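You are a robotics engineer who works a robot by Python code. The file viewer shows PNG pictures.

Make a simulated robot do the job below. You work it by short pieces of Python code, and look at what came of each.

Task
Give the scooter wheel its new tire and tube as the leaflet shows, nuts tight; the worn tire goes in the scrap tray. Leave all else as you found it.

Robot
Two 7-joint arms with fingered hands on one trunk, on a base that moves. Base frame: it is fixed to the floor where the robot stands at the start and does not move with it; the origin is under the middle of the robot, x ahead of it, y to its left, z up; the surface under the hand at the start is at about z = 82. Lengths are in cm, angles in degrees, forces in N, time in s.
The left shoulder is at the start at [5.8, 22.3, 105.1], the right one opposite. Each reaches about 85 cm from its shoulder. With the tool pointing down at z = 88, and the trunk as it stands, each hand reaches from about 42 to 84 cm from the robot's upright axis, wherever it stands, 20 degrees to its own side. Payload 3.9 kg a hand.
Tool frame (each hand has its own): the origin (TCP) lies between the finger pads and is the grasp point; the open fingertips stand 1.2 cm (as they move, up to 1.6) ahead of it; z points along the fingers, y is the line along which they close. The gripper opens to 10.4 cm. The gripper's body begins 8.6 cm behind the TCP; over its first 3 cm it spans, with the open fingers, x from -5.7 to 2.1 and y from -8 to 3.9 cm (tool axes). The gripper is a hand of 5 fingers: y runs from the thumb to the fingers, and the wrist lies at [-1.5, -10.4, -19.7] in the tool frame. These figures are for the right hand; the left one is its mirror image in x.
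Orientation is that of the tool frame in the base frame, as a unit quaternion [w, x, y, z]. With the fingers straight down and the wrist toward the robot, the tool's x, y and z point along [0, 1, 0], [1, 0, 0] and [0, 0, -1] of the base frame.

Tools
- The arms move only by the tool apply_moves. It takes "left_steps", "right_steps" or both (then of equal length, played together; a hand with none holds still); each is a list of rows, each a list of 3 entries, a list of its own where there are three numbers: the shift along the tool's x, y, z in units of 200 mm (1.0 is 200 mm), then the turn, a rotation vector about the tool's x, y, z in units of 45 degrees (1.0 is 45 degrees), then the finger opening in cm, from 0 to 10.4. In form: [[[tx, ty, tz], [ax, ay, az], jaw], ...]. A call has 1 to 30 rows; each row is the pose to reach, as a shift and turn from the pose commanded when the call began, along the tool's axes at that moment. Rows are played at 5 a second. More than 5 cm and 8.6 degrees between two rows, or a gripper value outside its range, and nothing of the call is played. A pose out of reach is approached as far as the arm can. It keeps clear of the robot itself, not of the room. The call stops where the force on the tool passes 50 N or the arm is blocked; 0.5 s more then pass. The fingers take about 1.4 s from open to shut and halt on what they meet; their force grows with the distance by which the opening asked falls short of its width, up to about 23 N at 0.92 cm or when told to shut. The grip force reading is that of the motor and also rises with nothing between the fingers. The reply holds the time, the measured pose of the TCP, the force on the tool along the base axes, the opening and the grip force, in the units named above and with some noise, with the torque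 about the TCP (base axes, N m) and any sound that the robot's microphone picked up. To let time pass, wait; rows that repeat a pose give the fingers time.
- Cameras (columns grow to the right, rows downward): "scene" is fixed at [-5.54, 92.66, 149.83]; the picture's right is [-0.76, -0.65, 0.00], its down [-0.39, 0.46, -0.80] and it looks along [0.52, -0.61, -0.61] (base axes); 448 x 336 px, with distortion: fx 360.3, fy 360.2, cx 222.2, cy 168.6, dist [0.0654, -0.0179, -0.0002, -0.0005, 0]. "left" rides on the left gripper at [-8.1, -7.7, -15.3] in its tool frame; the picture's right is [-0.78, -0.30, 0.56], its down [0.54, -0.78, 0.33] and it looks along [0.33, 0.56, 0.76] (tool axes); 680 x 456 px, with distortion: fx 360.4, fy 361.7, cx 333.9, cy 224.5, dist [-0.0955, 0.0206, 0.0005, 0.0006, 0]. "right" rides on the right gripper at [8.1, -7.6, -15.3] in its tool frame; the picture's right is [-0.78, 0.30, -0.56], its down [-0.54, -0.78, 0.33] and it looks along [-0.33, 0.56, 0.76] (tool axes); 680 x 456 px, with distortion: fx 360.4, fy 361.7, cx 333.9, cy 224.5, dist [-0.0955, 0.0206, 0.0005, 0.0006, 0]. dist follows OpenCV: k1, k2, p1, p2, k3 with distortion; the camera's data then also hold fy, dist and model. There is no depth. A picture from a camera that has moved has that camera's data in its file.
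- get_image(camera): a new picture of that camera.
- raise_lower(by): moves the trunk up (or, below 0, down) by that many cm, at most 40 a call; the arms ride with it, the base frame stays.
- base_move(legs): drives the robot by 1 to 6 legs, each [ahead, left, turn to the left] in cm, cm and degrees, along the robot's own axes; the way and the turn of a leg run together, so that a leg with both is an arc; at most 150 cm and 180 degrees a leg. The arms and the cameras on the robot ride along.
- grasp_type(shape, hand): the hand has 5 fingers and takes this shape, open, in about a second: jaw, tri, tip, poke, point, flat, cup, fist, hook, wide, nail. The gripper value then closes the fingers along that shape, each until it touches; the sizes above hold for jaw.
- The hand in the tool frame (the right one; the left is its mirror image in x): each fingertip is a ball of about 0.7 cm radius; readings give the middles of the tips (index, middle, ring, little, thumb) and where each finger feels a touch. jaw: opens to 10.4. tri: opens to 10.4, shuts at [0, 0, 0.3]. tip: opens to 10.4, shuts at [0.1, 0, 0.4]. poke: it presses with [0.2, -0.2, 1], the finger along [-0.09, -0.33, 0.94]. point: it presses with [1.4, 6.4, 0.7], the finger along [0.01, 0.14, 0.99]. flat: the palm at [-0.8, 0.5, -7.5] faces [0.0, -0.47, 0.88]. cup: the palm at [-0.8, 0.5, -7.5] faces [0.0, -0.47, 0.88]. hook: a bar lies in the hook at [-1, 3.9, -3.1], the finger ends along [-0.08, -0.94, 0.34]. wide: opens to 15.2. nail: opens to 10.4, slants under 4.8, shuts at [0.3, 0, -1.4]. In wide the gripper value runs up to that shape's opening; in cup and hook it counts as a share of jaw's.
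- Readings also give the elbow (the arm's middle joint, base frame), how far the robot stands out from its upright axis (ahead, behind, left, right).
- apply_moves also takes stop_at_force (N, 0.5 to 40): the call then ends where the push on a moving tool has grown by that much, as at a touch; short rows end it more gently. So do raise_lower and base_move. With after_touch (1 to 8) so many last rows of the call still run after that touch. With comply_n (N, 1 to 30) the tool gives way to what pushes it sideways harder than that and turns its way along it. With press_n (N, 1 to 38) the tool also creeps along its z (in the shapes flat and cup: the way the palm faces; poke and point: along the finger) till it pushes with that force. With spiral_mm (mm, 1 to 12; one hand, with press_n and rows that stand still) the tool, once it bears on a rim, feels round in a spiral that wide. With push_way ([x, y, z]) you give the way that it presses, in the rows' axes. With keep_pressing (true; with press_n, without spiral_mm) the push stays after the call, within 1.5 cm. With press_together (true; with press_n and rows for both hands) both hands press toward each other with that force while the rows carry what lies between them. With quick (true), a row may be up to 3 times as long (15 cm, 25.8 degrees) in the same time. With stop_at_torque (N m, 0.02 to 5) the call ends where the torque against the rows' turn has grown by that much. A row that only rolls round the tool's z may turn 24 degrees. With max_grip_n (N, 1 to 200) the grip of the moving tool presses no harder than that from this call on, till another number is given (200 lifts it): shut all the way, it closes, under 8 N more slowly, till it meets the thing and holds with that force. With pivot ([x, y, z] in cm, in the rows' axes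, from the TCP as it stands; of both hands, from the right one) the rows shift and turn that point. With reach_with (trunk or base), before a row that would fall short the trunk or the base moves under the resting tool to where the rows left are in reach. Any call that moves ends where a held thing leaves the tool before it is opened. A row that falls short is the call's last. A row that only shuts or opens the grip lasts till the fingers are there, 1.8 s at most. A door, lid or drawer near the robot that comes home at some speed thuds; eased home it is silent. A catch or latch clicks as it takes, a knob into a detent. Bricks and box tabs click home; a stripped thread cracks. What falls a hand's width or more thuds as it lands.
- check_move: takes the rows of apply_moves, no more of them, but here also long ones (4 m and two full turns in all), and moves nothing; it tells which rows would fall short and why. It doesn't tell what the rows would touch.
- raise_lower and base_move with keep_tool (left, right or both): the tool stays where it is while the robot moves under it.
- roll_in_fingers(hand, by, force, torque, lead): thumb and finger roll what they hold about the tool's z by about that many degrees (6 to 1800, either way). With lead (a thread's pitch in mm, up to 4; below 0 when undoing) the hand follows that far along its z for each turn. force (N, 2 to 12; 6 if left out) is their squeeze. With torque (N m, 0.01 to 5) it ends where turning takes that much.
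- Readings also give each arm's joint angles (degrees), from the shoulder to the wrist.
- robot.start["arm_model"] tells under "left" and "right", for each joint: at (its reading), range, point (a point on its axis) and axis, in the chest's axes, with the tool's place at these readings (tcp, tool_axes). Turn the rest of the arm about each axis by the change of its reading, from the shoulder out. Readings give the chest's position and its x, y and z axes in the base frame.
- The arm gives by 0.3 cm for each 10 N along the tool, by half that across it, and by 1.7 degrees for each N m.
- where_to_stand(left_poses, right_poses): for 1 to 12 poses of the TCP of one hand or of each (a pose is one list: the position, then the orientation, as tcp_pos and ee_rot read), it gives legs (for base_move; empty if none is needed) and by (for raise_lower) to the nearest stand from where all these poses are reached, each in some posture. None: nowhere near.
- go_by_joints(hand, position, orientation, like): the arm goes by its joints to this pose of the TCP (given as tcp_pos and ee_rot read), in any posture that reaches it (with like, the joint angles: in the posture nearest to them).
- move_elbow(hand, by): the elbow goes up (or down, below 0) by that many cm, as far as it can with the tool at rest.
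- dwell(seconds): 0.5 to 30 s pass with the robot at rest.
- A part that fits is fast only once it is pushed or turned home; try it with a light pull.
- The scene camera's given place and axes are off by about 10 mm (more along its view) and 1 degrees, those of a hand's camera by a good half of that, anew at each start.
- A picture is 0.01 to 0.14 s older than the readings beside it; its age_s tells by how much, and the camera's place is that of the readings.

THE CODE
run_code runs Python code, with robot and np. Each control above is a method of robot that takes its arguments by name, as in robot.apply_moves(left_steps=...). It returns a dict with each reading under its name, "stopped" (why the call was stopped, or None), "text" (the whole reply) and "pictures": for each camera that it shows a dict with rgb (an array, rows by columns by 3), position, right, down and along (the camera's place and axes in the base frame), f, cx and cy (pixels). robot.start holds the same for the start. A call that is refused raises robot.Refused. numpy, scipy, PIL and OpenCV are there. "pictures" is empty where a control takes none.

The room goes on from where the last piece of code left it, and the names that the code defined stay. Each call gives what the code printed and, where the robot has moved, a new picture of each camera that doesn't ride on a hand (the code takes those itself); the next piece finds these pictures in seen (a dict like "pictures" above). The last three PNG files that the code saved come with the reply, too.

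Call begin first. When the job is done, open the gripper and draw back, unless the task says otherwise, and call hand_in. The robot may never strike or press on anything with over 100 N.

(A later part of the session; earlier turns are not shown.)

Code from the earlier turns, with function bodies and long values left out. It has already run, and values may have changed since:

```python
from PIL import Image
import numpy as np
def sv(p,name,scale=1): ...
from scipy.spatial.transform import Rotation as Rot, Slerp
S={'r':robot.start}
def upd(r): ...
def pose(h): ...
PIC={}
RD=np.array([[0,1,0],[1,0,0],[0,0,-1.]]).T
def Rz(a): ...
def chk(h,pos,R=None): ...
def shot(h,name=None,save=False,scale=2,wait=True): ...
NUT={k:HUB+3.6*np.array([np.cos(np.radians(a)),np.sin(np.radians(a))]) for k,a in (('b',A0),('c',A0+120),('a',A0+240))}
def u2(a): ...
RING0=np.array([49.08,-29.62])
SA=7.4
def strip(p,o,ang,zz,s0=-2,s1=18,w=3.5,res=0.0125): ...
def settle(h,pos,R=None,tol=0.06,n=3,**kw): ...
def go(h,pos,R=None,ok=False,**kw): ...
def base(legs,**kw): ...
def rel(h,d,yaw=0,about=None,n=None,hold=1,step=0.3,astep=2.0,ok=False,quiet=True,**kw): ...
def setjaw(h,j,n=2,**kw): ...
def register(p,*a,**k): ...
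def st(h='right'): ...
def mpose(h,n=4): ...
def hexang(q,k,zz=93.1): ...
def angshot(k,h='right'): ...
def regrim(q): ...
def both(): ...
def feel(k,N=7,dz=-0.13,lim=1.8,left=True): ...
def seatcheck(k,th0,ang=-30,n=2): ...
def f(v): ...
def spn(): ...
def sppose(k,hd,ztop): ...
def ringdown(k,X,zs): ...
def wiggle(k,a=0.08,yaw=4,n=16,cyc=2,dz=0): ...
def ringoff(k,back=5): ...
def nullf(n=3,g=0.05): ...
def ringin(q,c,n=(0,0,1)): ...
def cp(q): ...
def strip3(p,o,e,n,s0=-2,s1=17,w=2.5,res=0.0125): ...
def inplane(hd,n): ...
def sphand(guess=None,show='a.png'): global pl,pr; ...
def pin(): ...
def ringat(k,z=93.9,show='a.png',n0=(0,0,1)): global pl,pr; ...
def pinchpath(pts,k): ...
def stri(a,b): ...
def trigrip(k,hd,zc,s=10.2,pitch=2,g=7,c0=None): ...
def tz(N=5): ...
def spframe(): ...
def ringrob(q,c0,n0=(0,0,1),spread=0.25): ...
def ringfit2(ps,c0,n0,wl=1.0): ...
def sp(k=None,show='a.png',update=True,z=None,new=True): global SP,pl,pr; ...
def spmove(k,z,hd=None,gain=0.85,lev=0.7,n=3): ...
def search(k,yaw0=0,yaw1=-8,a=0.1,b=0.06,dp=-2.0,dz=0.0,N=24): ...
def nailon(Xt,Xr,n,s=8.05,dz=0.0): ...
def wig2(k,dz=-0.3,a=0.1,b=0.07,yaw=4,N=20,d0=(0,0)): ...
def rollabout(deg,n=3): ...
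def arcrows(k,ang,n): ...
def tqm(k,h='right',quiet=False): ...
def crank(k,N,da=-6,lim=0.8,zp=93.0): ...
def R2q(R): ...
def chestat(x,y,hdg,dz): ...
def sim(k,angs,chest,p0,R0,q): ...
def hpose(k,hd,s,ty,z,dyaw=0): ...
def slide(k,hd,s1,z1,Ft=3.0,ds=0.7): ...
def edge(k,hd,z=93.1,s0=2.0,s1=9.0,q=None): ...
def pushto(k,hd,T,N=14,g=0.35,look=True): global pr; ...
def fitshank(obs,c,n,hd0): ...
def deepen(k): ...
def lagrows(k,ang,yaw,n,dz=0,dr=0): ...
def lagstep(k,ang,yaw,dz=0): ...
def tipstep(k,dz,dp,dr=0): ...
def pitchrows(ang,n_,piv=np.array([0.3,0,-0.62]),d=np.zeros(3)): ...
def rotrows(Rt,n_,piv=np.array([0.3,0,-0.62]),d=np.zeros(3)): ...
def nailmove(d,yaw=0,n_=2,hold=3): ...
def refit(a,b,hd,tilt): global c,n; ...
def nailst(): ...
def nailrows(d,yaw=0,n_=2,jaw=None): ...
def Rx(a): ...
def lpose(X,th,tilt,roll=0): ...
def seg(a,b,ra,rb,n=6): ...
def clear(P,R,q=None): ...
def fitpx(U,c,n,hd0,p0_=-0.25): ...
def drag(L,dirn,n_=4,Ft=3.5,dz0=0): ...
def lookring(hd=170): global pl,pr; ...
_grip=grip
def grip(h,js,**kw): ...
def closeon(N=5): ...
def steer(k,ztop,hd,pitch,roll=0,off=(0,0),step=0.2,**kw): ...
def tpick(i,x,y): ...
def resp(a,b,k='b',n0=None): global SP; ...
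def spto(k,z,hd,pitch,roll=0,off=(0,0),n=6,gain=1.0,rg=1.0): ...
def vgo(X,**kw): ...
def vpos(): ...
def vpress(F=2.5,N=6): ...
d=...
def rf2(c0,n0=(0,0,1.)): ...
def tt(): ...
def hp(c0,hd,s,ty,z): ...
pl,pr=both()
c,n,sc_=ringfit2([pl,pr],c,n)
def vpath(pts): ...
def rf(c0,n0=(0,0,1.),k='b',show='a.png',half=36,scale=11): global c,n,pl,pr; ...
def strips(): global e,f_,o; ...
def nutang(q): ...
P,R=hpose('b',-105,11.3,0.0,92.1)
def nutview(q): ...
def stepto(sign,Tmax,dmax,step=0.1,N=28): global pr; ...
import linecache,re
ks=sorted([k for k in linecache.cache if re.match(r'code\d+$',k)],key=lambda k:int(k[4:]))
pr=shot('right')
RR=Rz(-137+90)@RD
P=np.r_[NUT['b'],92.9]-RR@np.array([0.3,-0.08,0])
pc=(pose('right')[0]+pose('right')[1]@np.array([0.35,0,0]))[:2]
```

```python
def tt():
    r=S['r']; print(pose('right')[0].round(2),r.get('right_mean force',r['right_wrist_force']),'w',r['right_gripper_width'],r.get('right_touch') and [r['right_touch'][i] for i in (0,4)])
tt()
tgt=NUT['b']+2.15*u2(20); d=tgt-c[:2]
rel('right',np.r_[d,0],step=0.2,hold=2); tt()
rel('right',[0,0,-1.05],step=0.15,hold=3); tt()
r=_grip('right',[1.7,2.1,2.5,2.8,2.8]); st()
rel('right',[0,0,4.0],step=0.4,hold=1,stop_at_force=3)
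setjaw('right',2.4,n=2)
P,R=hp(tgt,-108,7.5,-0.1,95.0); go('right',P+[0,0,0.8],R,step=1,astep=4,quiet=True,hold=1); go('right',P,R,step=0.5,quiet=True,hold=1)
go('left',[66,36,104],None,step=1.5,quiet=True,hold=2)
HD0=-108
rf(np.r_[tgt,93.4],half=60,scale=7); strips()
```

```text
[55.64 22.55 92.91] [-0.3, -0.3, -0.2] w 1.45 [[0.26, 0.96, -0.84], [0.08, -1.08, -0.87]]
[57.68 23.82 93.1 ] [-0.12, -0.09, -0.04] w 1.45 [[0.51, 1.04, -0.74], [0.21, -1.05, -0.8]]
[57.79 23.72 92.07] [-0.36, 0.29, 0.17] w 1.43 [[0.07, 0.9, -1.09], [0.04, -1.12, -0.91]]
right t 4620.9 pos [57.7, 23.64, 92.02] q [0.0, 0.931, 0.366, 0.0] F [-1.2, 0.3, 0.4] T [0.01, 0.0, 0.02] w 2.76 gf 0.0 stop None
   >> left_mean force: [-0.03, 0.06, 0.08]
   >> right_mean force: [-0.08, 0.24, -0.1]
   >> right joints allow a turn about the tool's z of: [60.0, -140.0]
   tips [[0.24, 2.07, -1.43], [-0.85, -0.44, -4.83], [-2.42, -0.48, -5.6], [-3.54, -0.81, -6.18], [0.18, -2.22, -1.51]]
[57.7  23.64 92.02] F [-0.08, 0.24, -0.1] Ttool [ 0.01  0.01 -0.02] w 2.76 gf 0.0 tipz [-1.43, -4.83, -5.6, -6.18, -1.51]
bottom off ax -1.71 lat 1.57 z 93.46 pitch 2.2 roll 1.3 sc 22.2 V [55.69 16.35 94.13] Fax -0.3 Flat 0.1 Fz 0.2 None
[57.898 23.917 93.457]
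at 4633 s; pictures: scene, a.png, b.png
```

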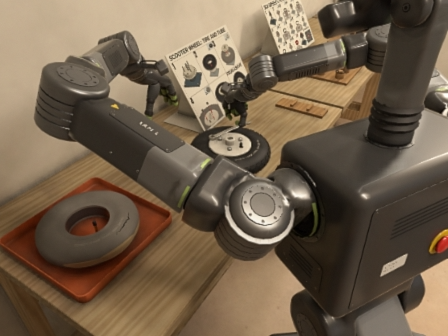

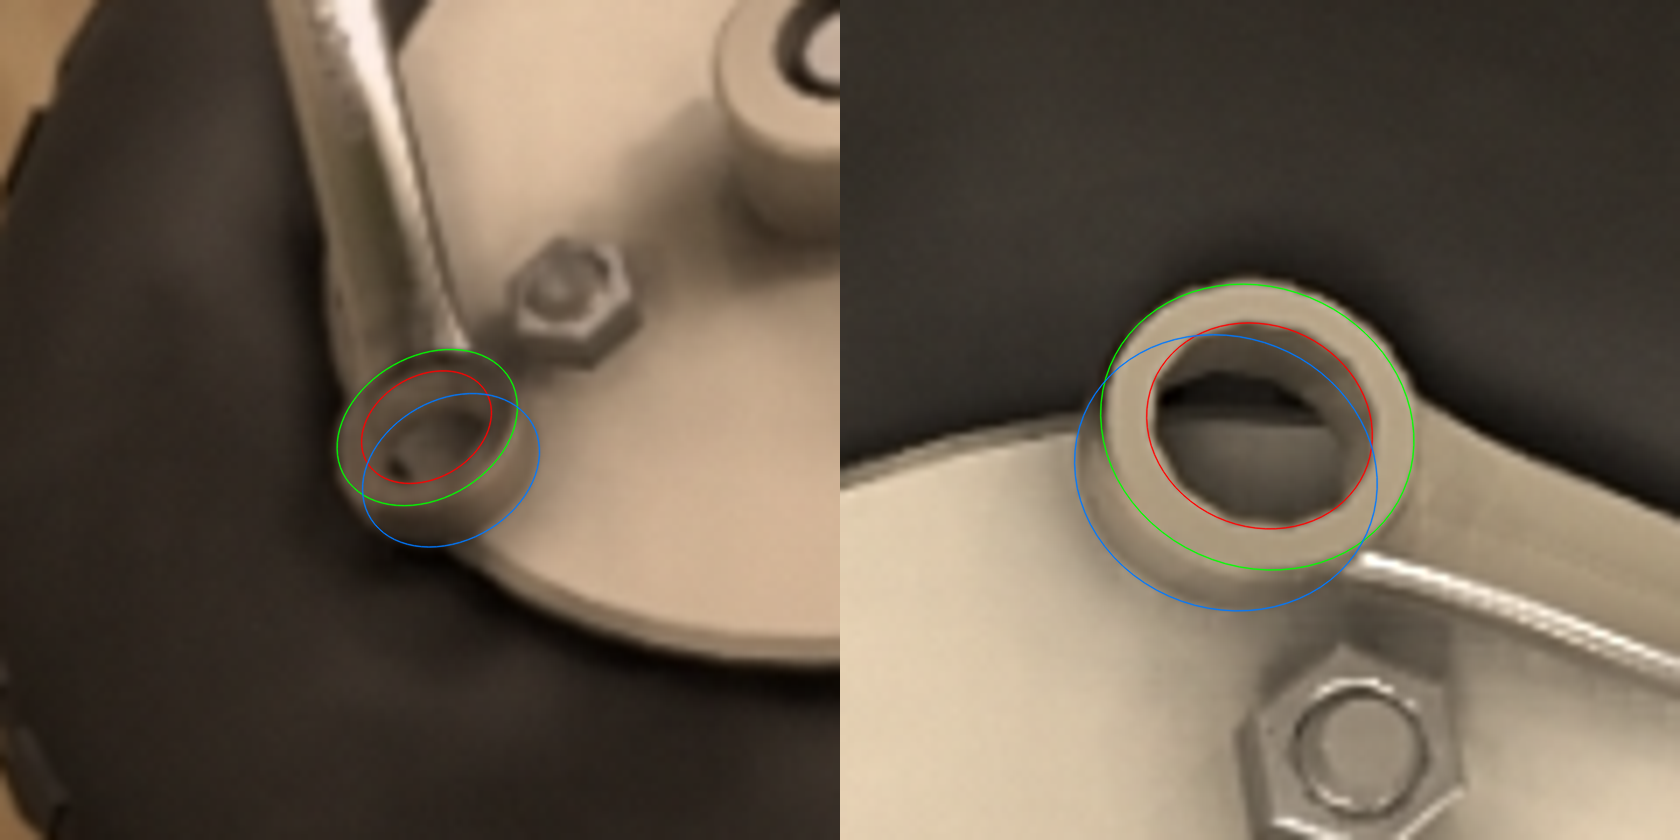

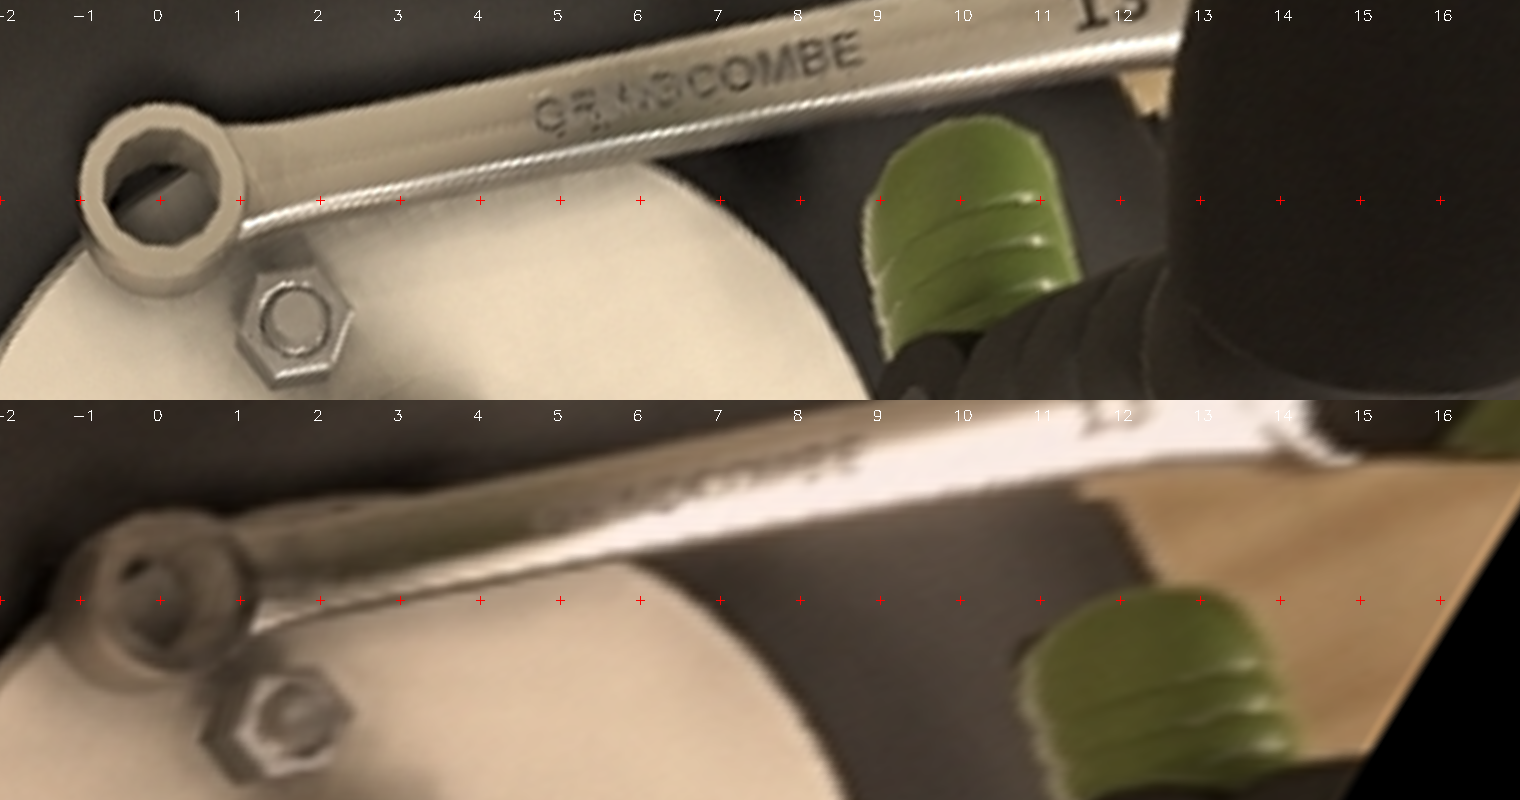

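```python
ee,nn,oo=fitshank([(pr,(4.7,1.0),4.7),(pr,(8.75,1.92),8.77),(pl,(4.7,0.92),4.7),(pl,(8.7,1.85),8.77)],c,np.array([0,0,1.]),-96); print(ee,nn,oo)
SPW=(oo.copy(),np.degrees(np.arctan2(ee[1],ee[0])))
def pq(P,R): q=Rot.from_matrix(R).as_quat(); return list(map(float,P))+[float(q[3]),float(q[0]),float(q[1]),float(q[2])]
poses=[pq(*hp(oo,SPW[1],8,-0.1,91.7)),pq(np.array([57,0,93.]),Rz(-80+90)@RD),pq(np.array([57,-2,82.]),Rz(-60+90)@RD),pq(np.array([57,-18,82.]),Rz(7.4+90)@RD),pq(*hp(RING0,SA,8,-0.1,83.5)),pq(*hp(RING0,SA,8,-0.1,90))]
r=robot.where_to_stand(right_poses=poses); print(r['text'][:600])
print(RING0,SA)
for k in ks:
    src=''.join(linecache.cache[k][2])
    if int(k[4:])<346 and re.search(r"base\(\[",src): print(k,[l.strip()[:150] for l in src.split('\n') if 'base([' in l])
print(list(PIC.keys()))
```

```text
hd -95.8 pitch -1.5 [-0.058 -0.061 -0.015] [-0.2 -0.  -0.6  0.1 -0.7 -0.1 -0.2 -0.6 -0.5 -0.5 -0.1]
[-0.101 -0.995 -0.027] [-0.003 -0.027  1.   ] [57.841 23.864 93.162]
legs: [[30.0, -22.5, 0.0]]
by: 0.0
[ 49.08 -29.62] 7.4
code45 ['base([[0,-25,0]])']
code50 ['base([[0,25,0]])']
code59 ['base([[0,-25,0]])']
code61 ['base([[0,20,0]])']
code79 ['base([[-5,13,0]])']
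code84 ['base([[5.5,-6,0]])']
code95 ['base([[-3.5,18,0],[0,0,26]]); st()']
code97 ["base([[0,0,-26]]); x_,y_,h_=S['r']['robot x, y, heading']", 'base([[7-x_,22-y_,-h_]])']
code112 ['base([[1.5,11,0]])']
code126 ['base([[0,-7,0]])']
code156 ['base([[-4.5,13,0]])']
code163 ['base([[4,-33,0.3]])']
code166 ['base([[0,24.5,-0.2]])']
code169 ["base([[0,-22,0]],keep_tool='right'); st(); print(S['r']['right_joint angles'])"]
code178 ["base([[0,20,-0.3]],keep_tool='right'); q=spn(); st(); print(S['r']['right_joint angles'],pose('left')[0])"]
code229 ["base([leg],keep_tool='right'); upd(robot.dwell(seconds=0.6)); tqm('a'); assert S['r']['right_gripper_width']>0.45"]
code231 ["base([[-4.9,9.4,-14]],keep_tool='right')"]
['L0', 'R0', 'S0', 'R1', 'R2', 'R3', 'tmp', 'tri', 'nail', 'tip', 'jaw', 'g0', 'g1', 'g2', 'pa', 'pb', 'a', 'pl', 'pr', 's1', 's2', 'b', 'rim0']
at 4635 s; pictures: scene
```

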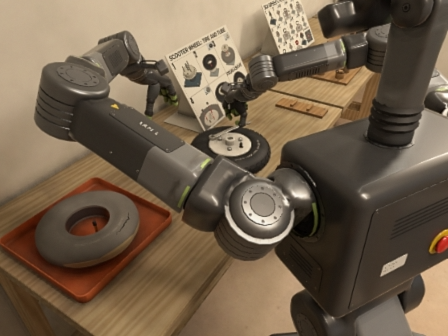

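```python
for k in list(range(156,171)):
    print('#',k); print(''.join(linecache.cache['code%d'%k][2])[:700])
for nm in ('s1','s2'): print(nm,PIC[nm]['position'],PIC[nm]['tcp'][0])
Image.fromarray(np.vstack([strip(PIC[nm],RING0,SA,84.7,s0=-4,s1=19,w=4,res=0.015) for nm in ('s1','s2')])).save('a.png')
sv(PIC['s1'],'b.png',2)
print(S['r']['trunk travel left (down, up)'],S['r']['chest position'])
```

```text
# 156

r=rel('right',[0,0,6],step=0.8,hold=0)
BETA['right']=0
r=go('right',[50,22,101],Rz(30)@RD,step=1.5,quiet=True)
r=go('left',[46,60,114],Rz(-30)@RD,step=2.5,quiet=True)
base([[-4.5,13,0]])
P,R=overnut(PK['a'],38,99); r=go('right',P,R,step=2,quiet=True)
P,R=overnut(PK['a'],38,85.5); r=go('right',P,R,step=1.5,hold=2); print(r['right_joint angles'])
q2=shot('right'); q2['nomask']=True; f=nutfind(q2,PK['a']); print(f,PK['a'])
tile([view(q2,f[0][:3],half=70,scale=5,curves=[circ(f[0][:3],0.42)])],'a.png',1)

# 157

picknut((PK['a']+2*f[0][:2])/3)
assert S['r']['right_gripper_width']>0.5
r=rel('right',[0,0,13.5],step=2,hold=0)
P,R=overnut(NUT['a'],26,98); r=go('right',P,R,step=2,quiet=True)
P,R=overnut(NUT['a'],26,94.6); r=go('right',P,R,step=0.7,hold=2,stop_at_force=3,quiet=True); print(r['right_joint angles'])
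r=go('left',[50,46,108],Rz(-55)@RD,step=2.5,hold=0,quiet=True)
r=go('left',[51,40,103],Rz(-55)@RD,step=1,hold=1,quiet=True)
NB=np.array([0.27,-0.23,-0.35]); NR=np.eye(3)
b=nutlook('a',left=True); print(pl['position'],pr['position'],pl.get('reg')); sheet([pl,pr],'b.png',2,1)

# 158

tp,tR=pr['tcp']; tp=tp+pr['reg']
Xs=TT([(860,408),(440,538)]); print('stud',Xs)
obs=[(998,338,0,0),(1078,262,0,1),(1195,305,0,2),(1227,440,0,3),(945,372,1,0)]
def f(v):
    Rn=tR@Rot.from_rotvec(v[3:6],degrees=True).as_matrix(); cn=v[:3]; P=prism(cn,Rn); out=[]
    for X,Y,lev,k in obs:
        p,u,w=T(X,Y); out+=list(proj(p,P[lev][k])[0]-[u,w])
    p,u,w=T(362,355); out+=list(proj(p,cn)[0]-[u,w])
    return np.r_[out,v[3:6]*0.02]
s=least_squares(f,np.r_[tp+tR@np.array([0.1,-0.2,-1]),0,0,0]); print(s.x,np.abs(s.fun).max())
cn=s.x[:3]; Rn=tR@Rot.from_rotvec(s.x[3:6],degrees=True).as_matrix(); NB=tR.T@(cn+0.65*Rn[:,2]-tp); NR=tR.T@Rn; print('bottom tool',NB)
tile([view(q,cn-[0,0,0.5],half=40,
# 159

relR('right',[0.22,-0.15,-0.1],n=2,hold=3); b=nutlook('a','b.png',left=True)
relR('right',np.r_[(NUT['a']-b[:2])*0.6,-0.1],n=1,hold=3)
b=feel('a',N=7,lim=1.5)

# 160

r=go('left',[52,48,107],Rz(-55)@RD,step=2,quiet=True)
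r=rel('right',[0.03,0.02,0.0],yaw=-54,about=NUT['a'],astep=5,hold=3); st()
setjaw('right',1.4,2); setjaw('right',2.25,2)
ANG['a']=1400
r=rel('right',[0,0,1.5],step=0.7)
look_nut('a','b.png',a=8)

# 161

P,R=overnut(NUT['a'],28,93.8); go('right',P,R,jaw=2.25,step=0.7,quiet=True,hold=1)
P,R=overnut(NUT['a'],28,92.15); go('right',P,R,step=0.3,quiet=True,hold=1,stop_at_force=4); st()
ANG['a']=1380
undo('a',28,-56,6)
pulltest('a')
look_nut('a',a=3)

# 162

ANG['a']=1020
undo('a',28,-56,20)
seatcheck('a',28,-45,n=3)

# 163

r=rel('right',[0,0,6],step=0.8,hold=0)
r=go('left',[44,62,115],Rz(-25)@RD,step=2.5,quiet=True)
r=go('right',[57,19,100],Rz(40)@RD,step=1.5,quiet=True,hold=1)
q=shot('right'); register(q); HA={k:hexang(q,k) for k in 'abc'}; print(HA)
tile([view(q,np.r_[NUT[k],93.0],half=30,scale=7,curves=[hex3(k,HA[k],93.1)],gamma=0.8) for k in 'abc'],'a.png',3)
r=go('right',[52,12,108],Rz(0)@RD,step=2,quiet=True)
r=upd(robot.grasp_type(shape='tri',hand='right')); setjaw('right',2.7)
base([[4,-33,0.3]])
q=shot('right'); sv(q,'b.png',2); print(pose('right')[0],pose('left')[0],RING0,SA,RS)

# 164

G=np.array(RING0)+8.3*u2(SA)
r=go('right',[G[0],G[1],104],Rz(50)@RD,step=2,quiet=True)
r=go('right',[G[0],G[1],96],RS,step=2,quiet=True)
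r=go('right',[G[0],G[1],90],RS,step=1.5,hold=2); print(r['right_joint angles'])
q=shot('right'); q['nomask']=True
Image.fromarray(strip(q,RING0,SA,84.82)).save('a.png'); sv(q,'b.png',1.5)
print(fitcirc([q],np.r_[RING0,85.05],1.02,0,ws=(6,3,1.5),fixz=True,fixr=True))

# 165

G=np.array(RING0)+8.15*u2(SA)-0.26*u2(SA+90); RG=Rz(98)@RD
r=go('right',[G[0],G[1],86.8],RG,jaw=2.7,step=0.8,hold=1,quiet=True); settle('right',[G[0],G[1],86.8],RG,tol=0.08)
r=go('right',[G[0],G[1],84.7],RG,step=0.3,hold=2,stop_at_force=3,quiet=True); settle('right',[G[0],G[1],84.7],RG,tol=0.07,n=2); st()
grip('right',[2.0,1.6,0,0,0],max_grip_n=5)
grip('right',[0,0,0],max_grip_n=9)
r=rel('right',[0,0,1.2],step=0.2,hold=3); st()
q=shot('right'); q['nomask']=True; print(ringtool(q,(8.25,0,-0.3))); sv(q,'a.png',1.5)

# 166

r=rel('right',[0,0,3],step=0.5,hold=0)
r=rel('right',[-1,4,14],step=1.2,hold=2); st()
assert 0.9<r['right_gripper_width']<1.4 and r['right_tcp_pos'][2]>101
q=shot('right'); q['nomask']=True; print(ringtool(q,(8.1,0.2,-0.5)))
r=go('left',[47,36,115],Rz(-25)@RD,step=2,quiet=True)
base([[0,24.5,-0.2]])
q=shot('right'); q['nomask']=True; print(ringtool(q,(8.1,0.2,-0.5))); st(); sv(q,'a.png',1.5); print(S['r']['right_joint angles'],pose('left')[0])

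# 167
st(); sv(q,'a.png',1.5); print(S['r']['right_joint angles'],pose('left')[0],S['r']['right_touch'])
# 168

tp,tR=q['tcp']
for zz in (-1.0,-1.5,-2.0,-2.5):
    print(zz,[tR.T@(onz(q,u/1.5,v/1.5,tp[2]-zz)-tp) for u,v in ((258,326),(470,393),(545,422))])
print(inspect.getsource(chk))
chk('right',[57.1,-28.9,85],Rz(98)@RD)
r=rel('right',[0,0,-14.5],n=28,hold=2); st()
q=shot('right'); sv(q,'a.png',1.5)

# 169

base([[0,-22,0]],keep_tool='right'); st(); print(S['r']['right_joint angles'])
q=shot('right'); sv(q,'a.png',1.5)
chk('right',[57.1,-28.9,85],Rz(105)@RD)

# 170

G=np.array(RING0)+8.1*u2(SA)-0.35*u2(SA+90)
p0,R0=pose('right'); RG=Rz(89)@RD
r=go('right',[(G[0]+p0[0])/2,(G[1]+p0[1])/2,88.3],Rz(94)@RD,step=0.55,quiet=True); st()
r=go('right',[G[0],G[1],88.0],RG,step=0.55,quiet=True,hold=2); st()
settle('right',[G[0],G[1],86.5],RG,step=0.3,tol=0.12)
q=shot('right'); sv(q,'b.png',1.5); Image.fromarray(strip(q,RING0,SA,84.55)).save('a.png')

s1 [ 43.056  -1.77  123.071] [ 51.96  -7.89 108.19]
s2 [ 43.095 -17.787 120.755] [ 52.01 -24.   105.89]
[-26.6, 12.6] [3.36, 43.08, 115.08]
at 4635 s; pictures: a.png, b.png
```

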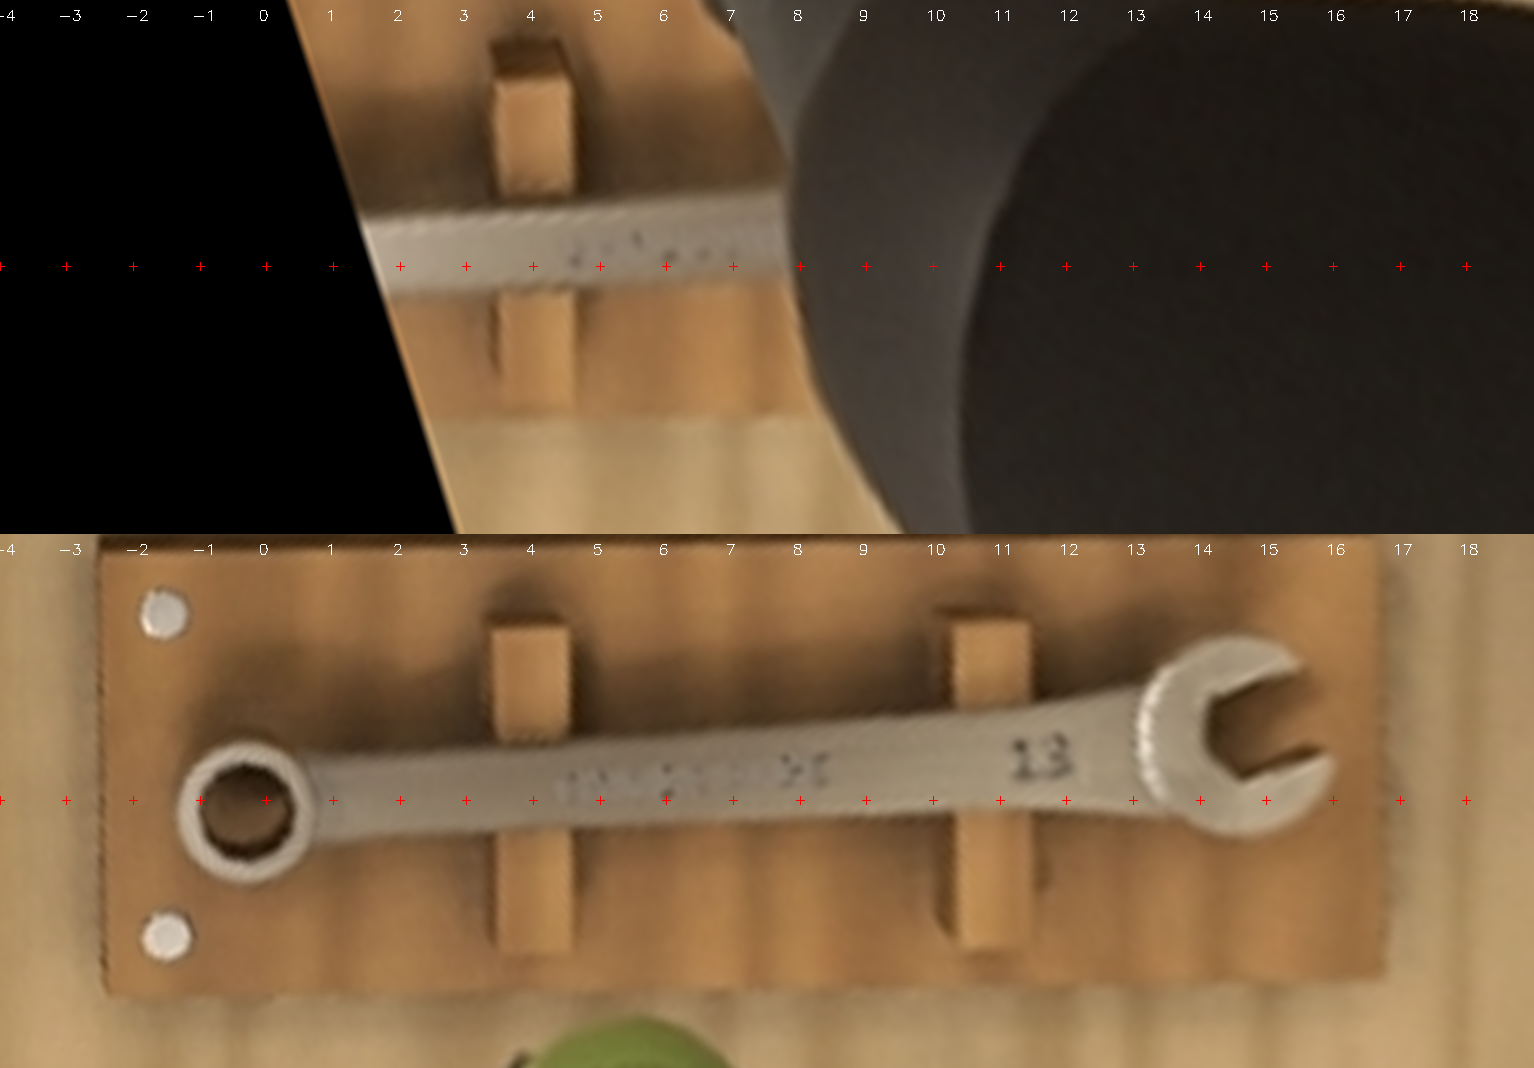

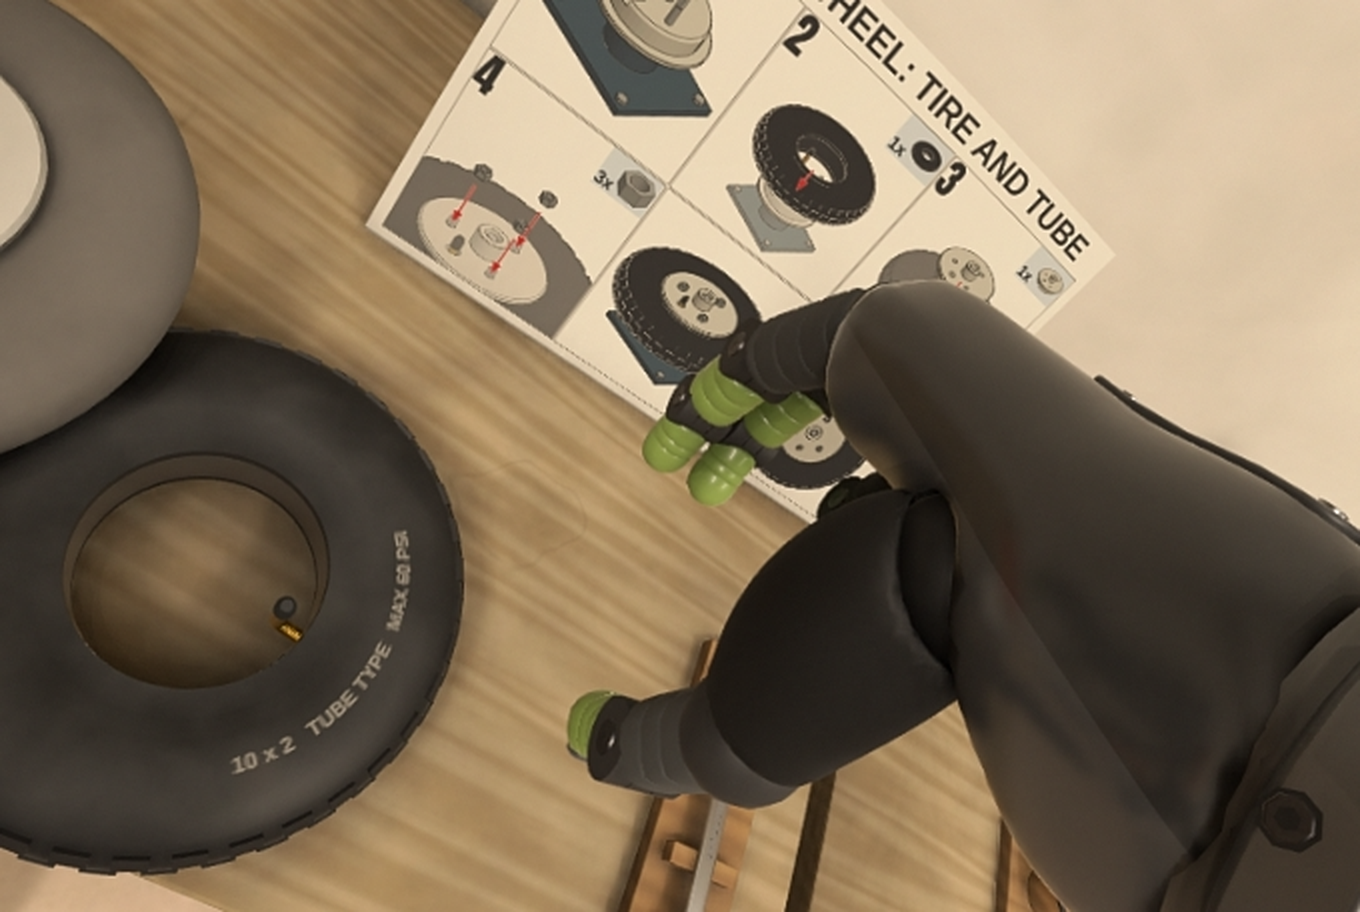

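```python
go('left',[62,42,110],None,step=1.5,quiet=True,hold=0)
go('left',[52,48,114],Rz(-50)@RD,step=2,astep=5,quiet=True,hold=0)
rel('right',[0,0,9],step=1.5,hold=0)
go('right',[51,12,106],Rz(-10)@RD,step=2,quiet=True,hold=1)
base([[0,0,21.5]]); x_,y_,h_=S['r']['robot x, y, heading']
base([[7.5-x_,8-y_,-h_]])
print(pose('left')[0],pose('right')[0],S['r']['right_joint angles'])
```

```text
base [4.23, 42.71, -0.0] None
base [7.45, 7.84, -0.3] None
[ 50.03  29.96 113.96] [ 62.29  -4.21 105.96] [116.9, 36.6, -102.3, 98.8, 79.1, -66.3, 55.2]
at 4650 s; pictures: scene
```

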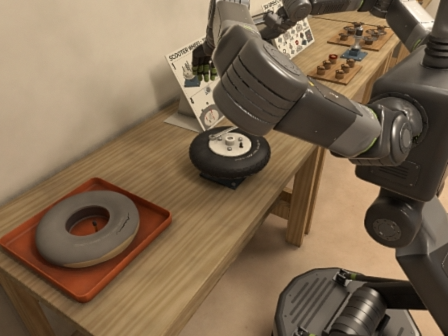

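```python
go('left',[48,46,114],None,step=2,quiet=True,hold=0)
go('right',[56,-14,102],Rz(50)@RD,step=2,astep=5,quiet=True,hold=1)
q=shot('right'); sv(q,'a.png',2)
P,R=hp(RING0,6,8,-0.1,92); go('right',P,R,step=1.5,astep=5,quiet=True,hold=2); print(pose('right')[0],P,S['r']['right_joint angles'],S['r']["right joints allow a turn about the tool's z of"])
chk('right',P+[0,0,-8.5],R)
qr=shot('right')
Image.fromarray(strip(qr,RING0,SA,84.3,s0=-4,s1=19,w=5,res=0.015)).save('b.png'); sv(qr,'c.png',2)
```

```text
[ 57.33 -28.68  92.  ] [ 57.125 -28.674  92.   ] [93.2, 57.4, -93.7, 65.5, 128.8, -85.7, -90.8] [240.0, -90.0]
every row is in reach
right fingertips at the last pose, as now bent (base frame): [[56.5, -26.7, 84.9], [57.9, -29.0, 88.2], [59.5, -29.1, 89.0], [60.6, -29.1, 89.6], [56.9, -30.7, 85.0]]
at 4665 s; pictures: scene, a.png, b.png, c.png
```

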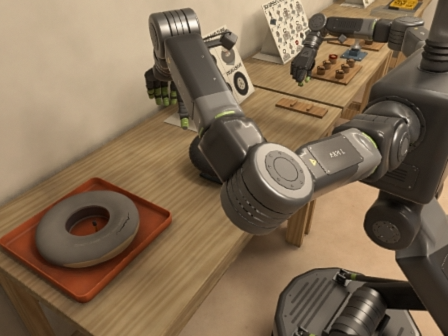

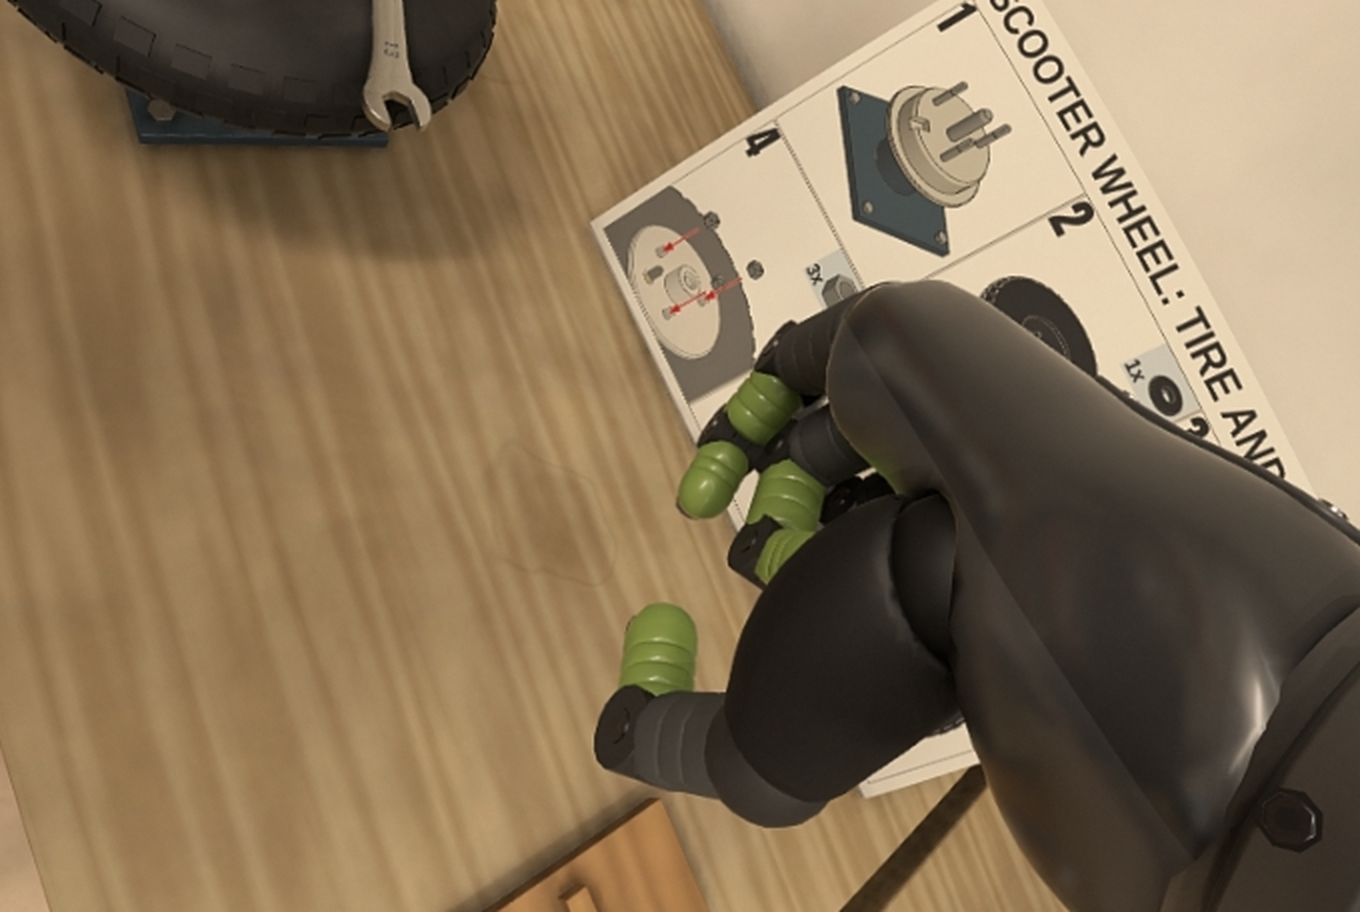

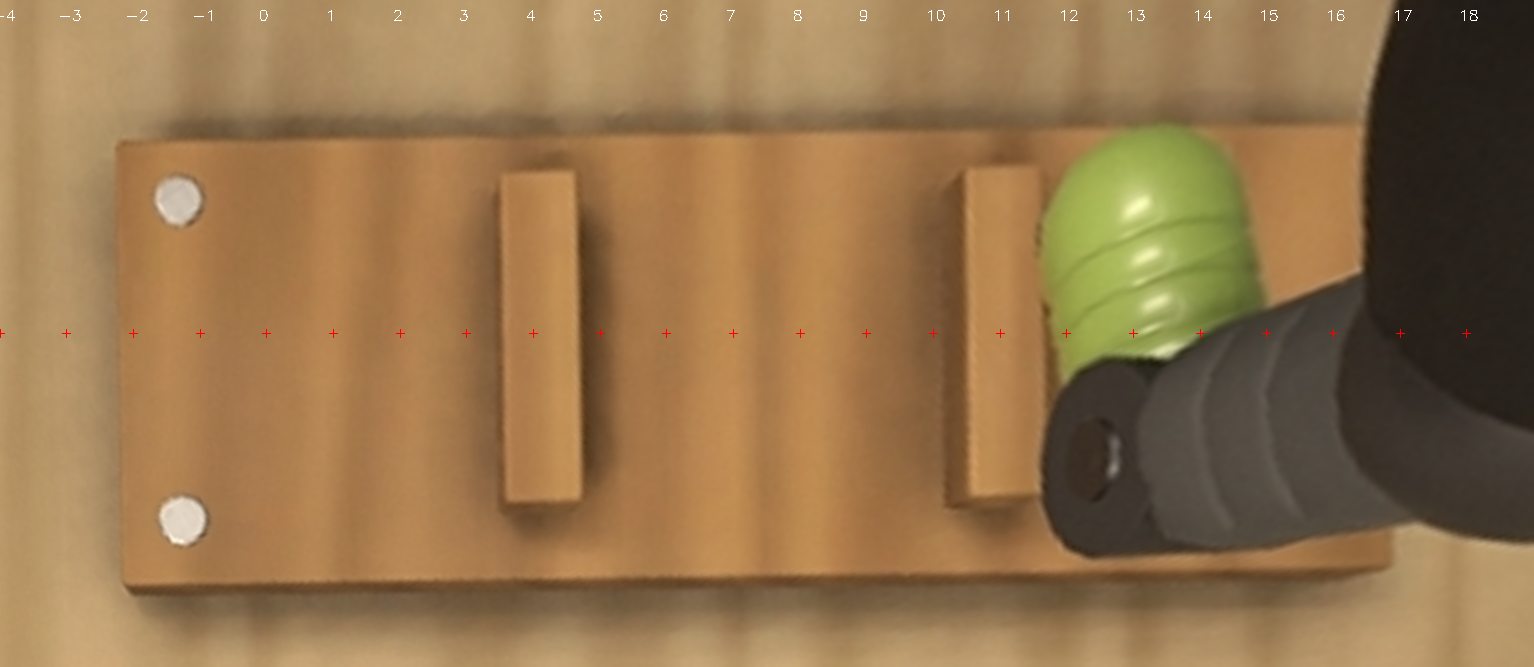

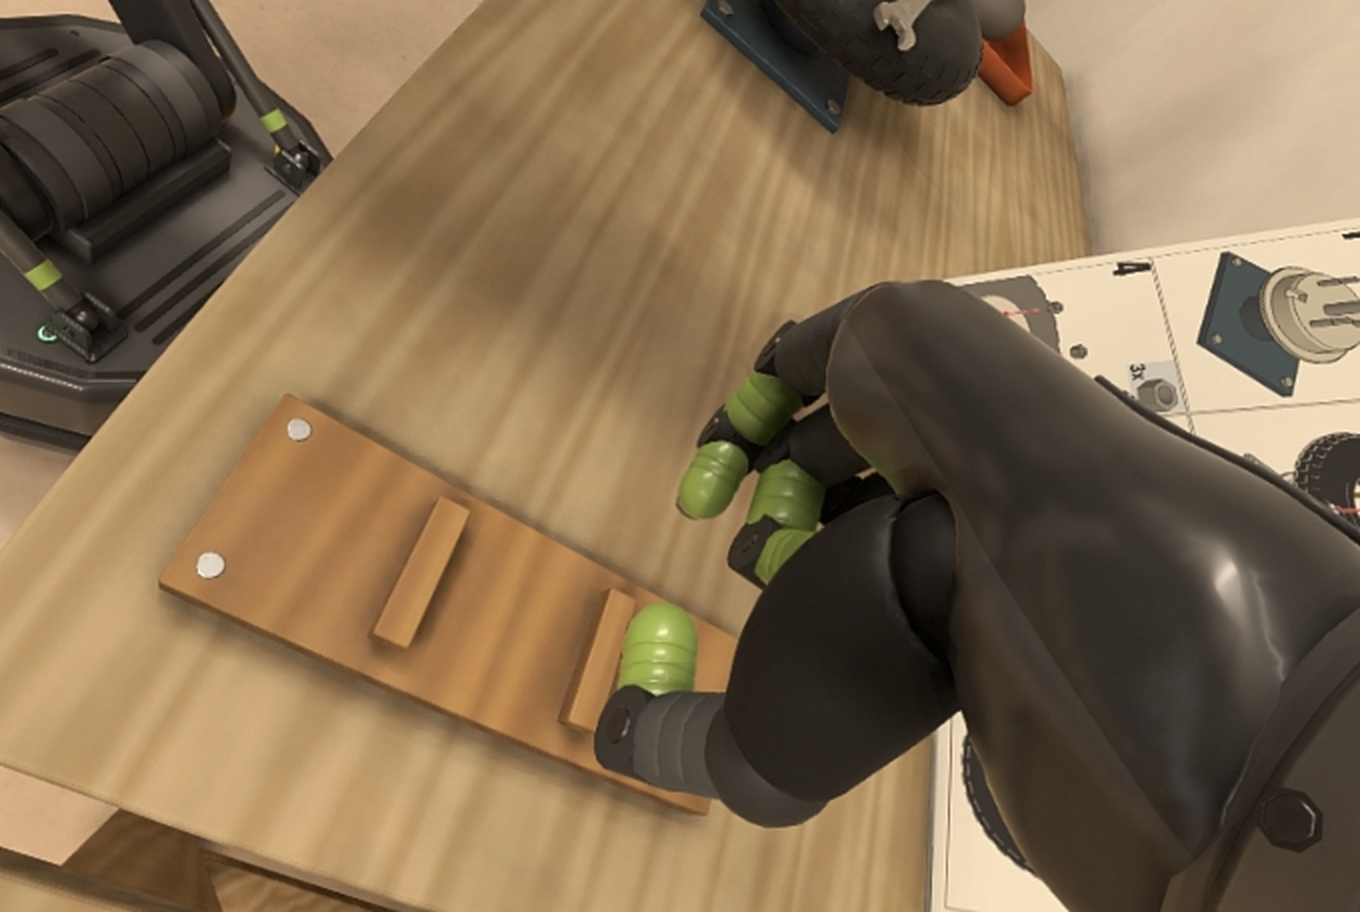

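```python
go('right',[56,-17,93],Rz(-10+90)@RD,step=1.5,astep=5,quiet=True,hold=0)
go('right',[57,-2,96],Rz(-70+90)@RD,step=1.5,astep=5,quiet=True,hold=0); print(S['r']['right_joint angles'])
P,R=hp(SPW[0],SPW[1],8.0,-0.15,96.0); go('right',P,R,step=1.2,astep=4,quiet=True,hold=1)
P[2]=93.2; go('right',P,R,step=0.5,quiet=True,hold=2); settle('right',P,R,tol=0.08,n=2); print(S['r']['right_joint angles'])
pr=shot('right'); register(pr); print(pr.get('reg'))
oo,hdw=SPW; ee=inplane(hdw,np.array([0,-0.027,1.])); nn=np.array([0,-0.027,1.]); nn/=np.linalg.norm(nn)
Image.fromarray(strip3(pr,oo,ee,nn)).save('b.png'); sv(pr,'a.png',2)
```

```text
[108.4, 40.9, -105.5, 112.9, 65.5, -58.5, 61.8]
[106.1, 2.4, -105.1, 91.9, 64.4, -79.1, 100.1]
[ 0.072 -0.07   0.   ]
at 4682 s; pictures: scene, b.png, a.png
```

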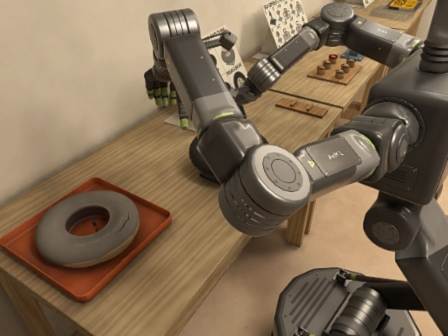

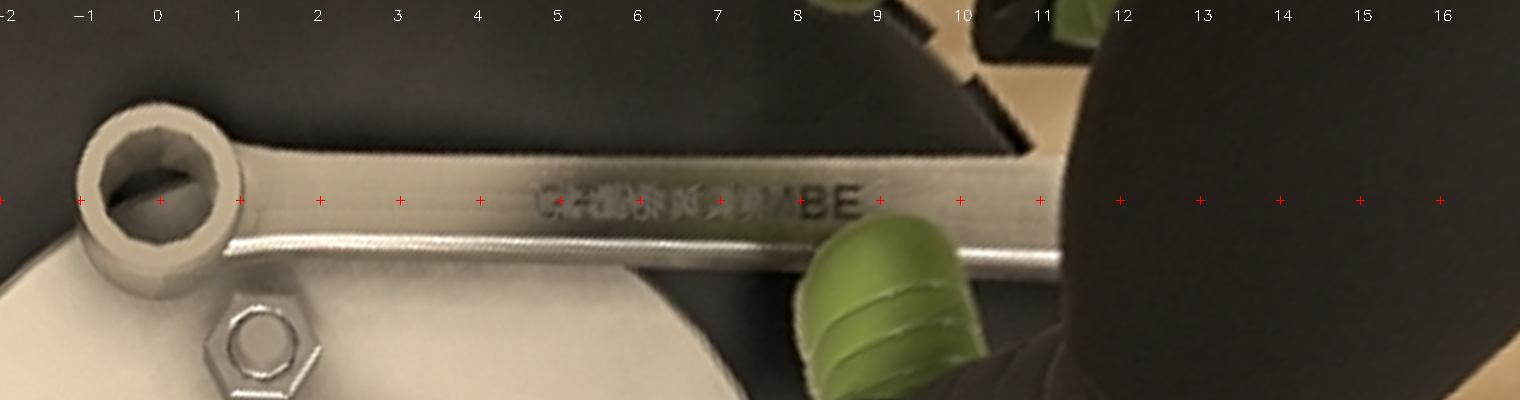

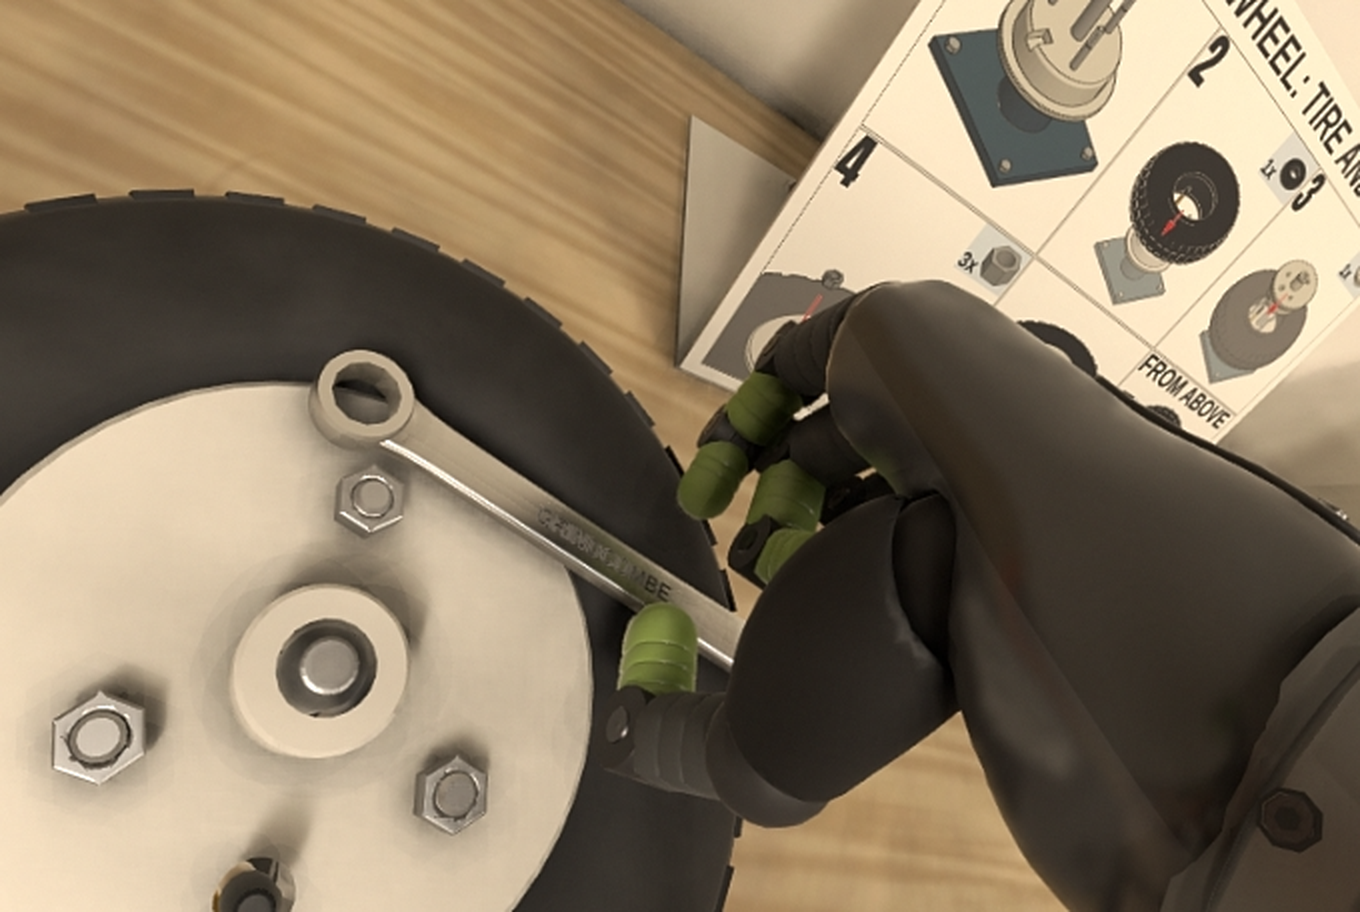

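```python
P,R=hp(SPW[0][:2]-pr['reg'][:2],SPW[1],7.95,-0.15,92.3); go('right',P,R,step=0.3,quiet=True,hold=1); settle('right',P,R,tol=0.06,n=2)
rel('right',[0,0,-0.5],step=0.1,hold=3)
for i in range(6):
    if S['r']['right_mean force'][2]>1.2: break
    rel('right',[0,0,-0.06],n=1,hold=3)
tt()
r=_grip('right',[0,0,0,0],max_grip_n=3.5); r=upd(robot.dwell(seconds=0.8)); tt(); print(r['right_gripper_force'])
rel('right',[0,0,0.55],n=4,hold=3); tt()
r=upd(robot.dwell(seconds=2)); tt(); print(r['right_gripper_force'],r['right_fingertips'])
USEL=False
SP={'c':np.array([8.1,-0.1,-1.4]),'n':np.array([0,0,-1.])}
pr=shot('right'); register(pr); pl=pr; sp(None,new=False)
```

```text
[57.31 15.97 91.77] [1.06, -0.24, 2.58] w 2.47 [[0.49, 1.45, -0.56], None]
right t 4692.7 pos [57.04, 15.91, 91.78] q [0.0, 0.742, 0.671, 0.002] F [-1.7, -1.4, 3.2] T [0.01, -0.02, -0.02] w 0.82 gf 3.5 stop None
   >> left_mean force: [0.04, -0.22, 0.07]
   >> right_mean force: [0.37, -0.47, 2.19]
   >> right_touch: [[0.32, 0.61, -0.9], -, -, -, [0.2, -0.85, -1.05]]
   >> right joints allow a turn about the tool's z of: [80.0, -160.0]
   tips [[0.4, 0.99, -1.28], [-0.96, -0.34, -5.38], [-2.54, -0.6, -6.03], [-3.59, -0.7, -6.73], [0.27, -1.32, -1.46]]
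[57.04 15.91 91.78] [-1.16, -0.98, 2.49] w 0.82 [[0.29, 0.61, -0.92], [0.14, -0.73, -0.99]]
3.1
[57.21 15.95 92.18] [-0.14, 0.2, -0.54] w 0.79 [[-0.09, 0.54, -0.83], [0.04, -0.8, -0.87]]
[57.2  15.96 92.17] [0.11, -0.17, -0.78] w 0.79 [[-0.09, 0.46, -0.86], [0.11, -0.8, -0.85]]
3.4 [[0.3, 0.99, -1.27], [-0.96, -0.34, -5.38], [-2.55, -0.62, -6.18], [-3.56, -0.55, -6.7], [0.27, -1.32, -1.46]]
c [58.14 23.92] z 93.54 hd -96.8 pitch 0.5 roll 5.0 | tool [ 8.04  0.07 -1.35] [-0.01  0.09] sc 12.5 pin 93.09 w 0.79 F [-0.18, 0.07, -0.58] [-0.81, -0.9]
at 4699 s; pictures: scene, a.png
```

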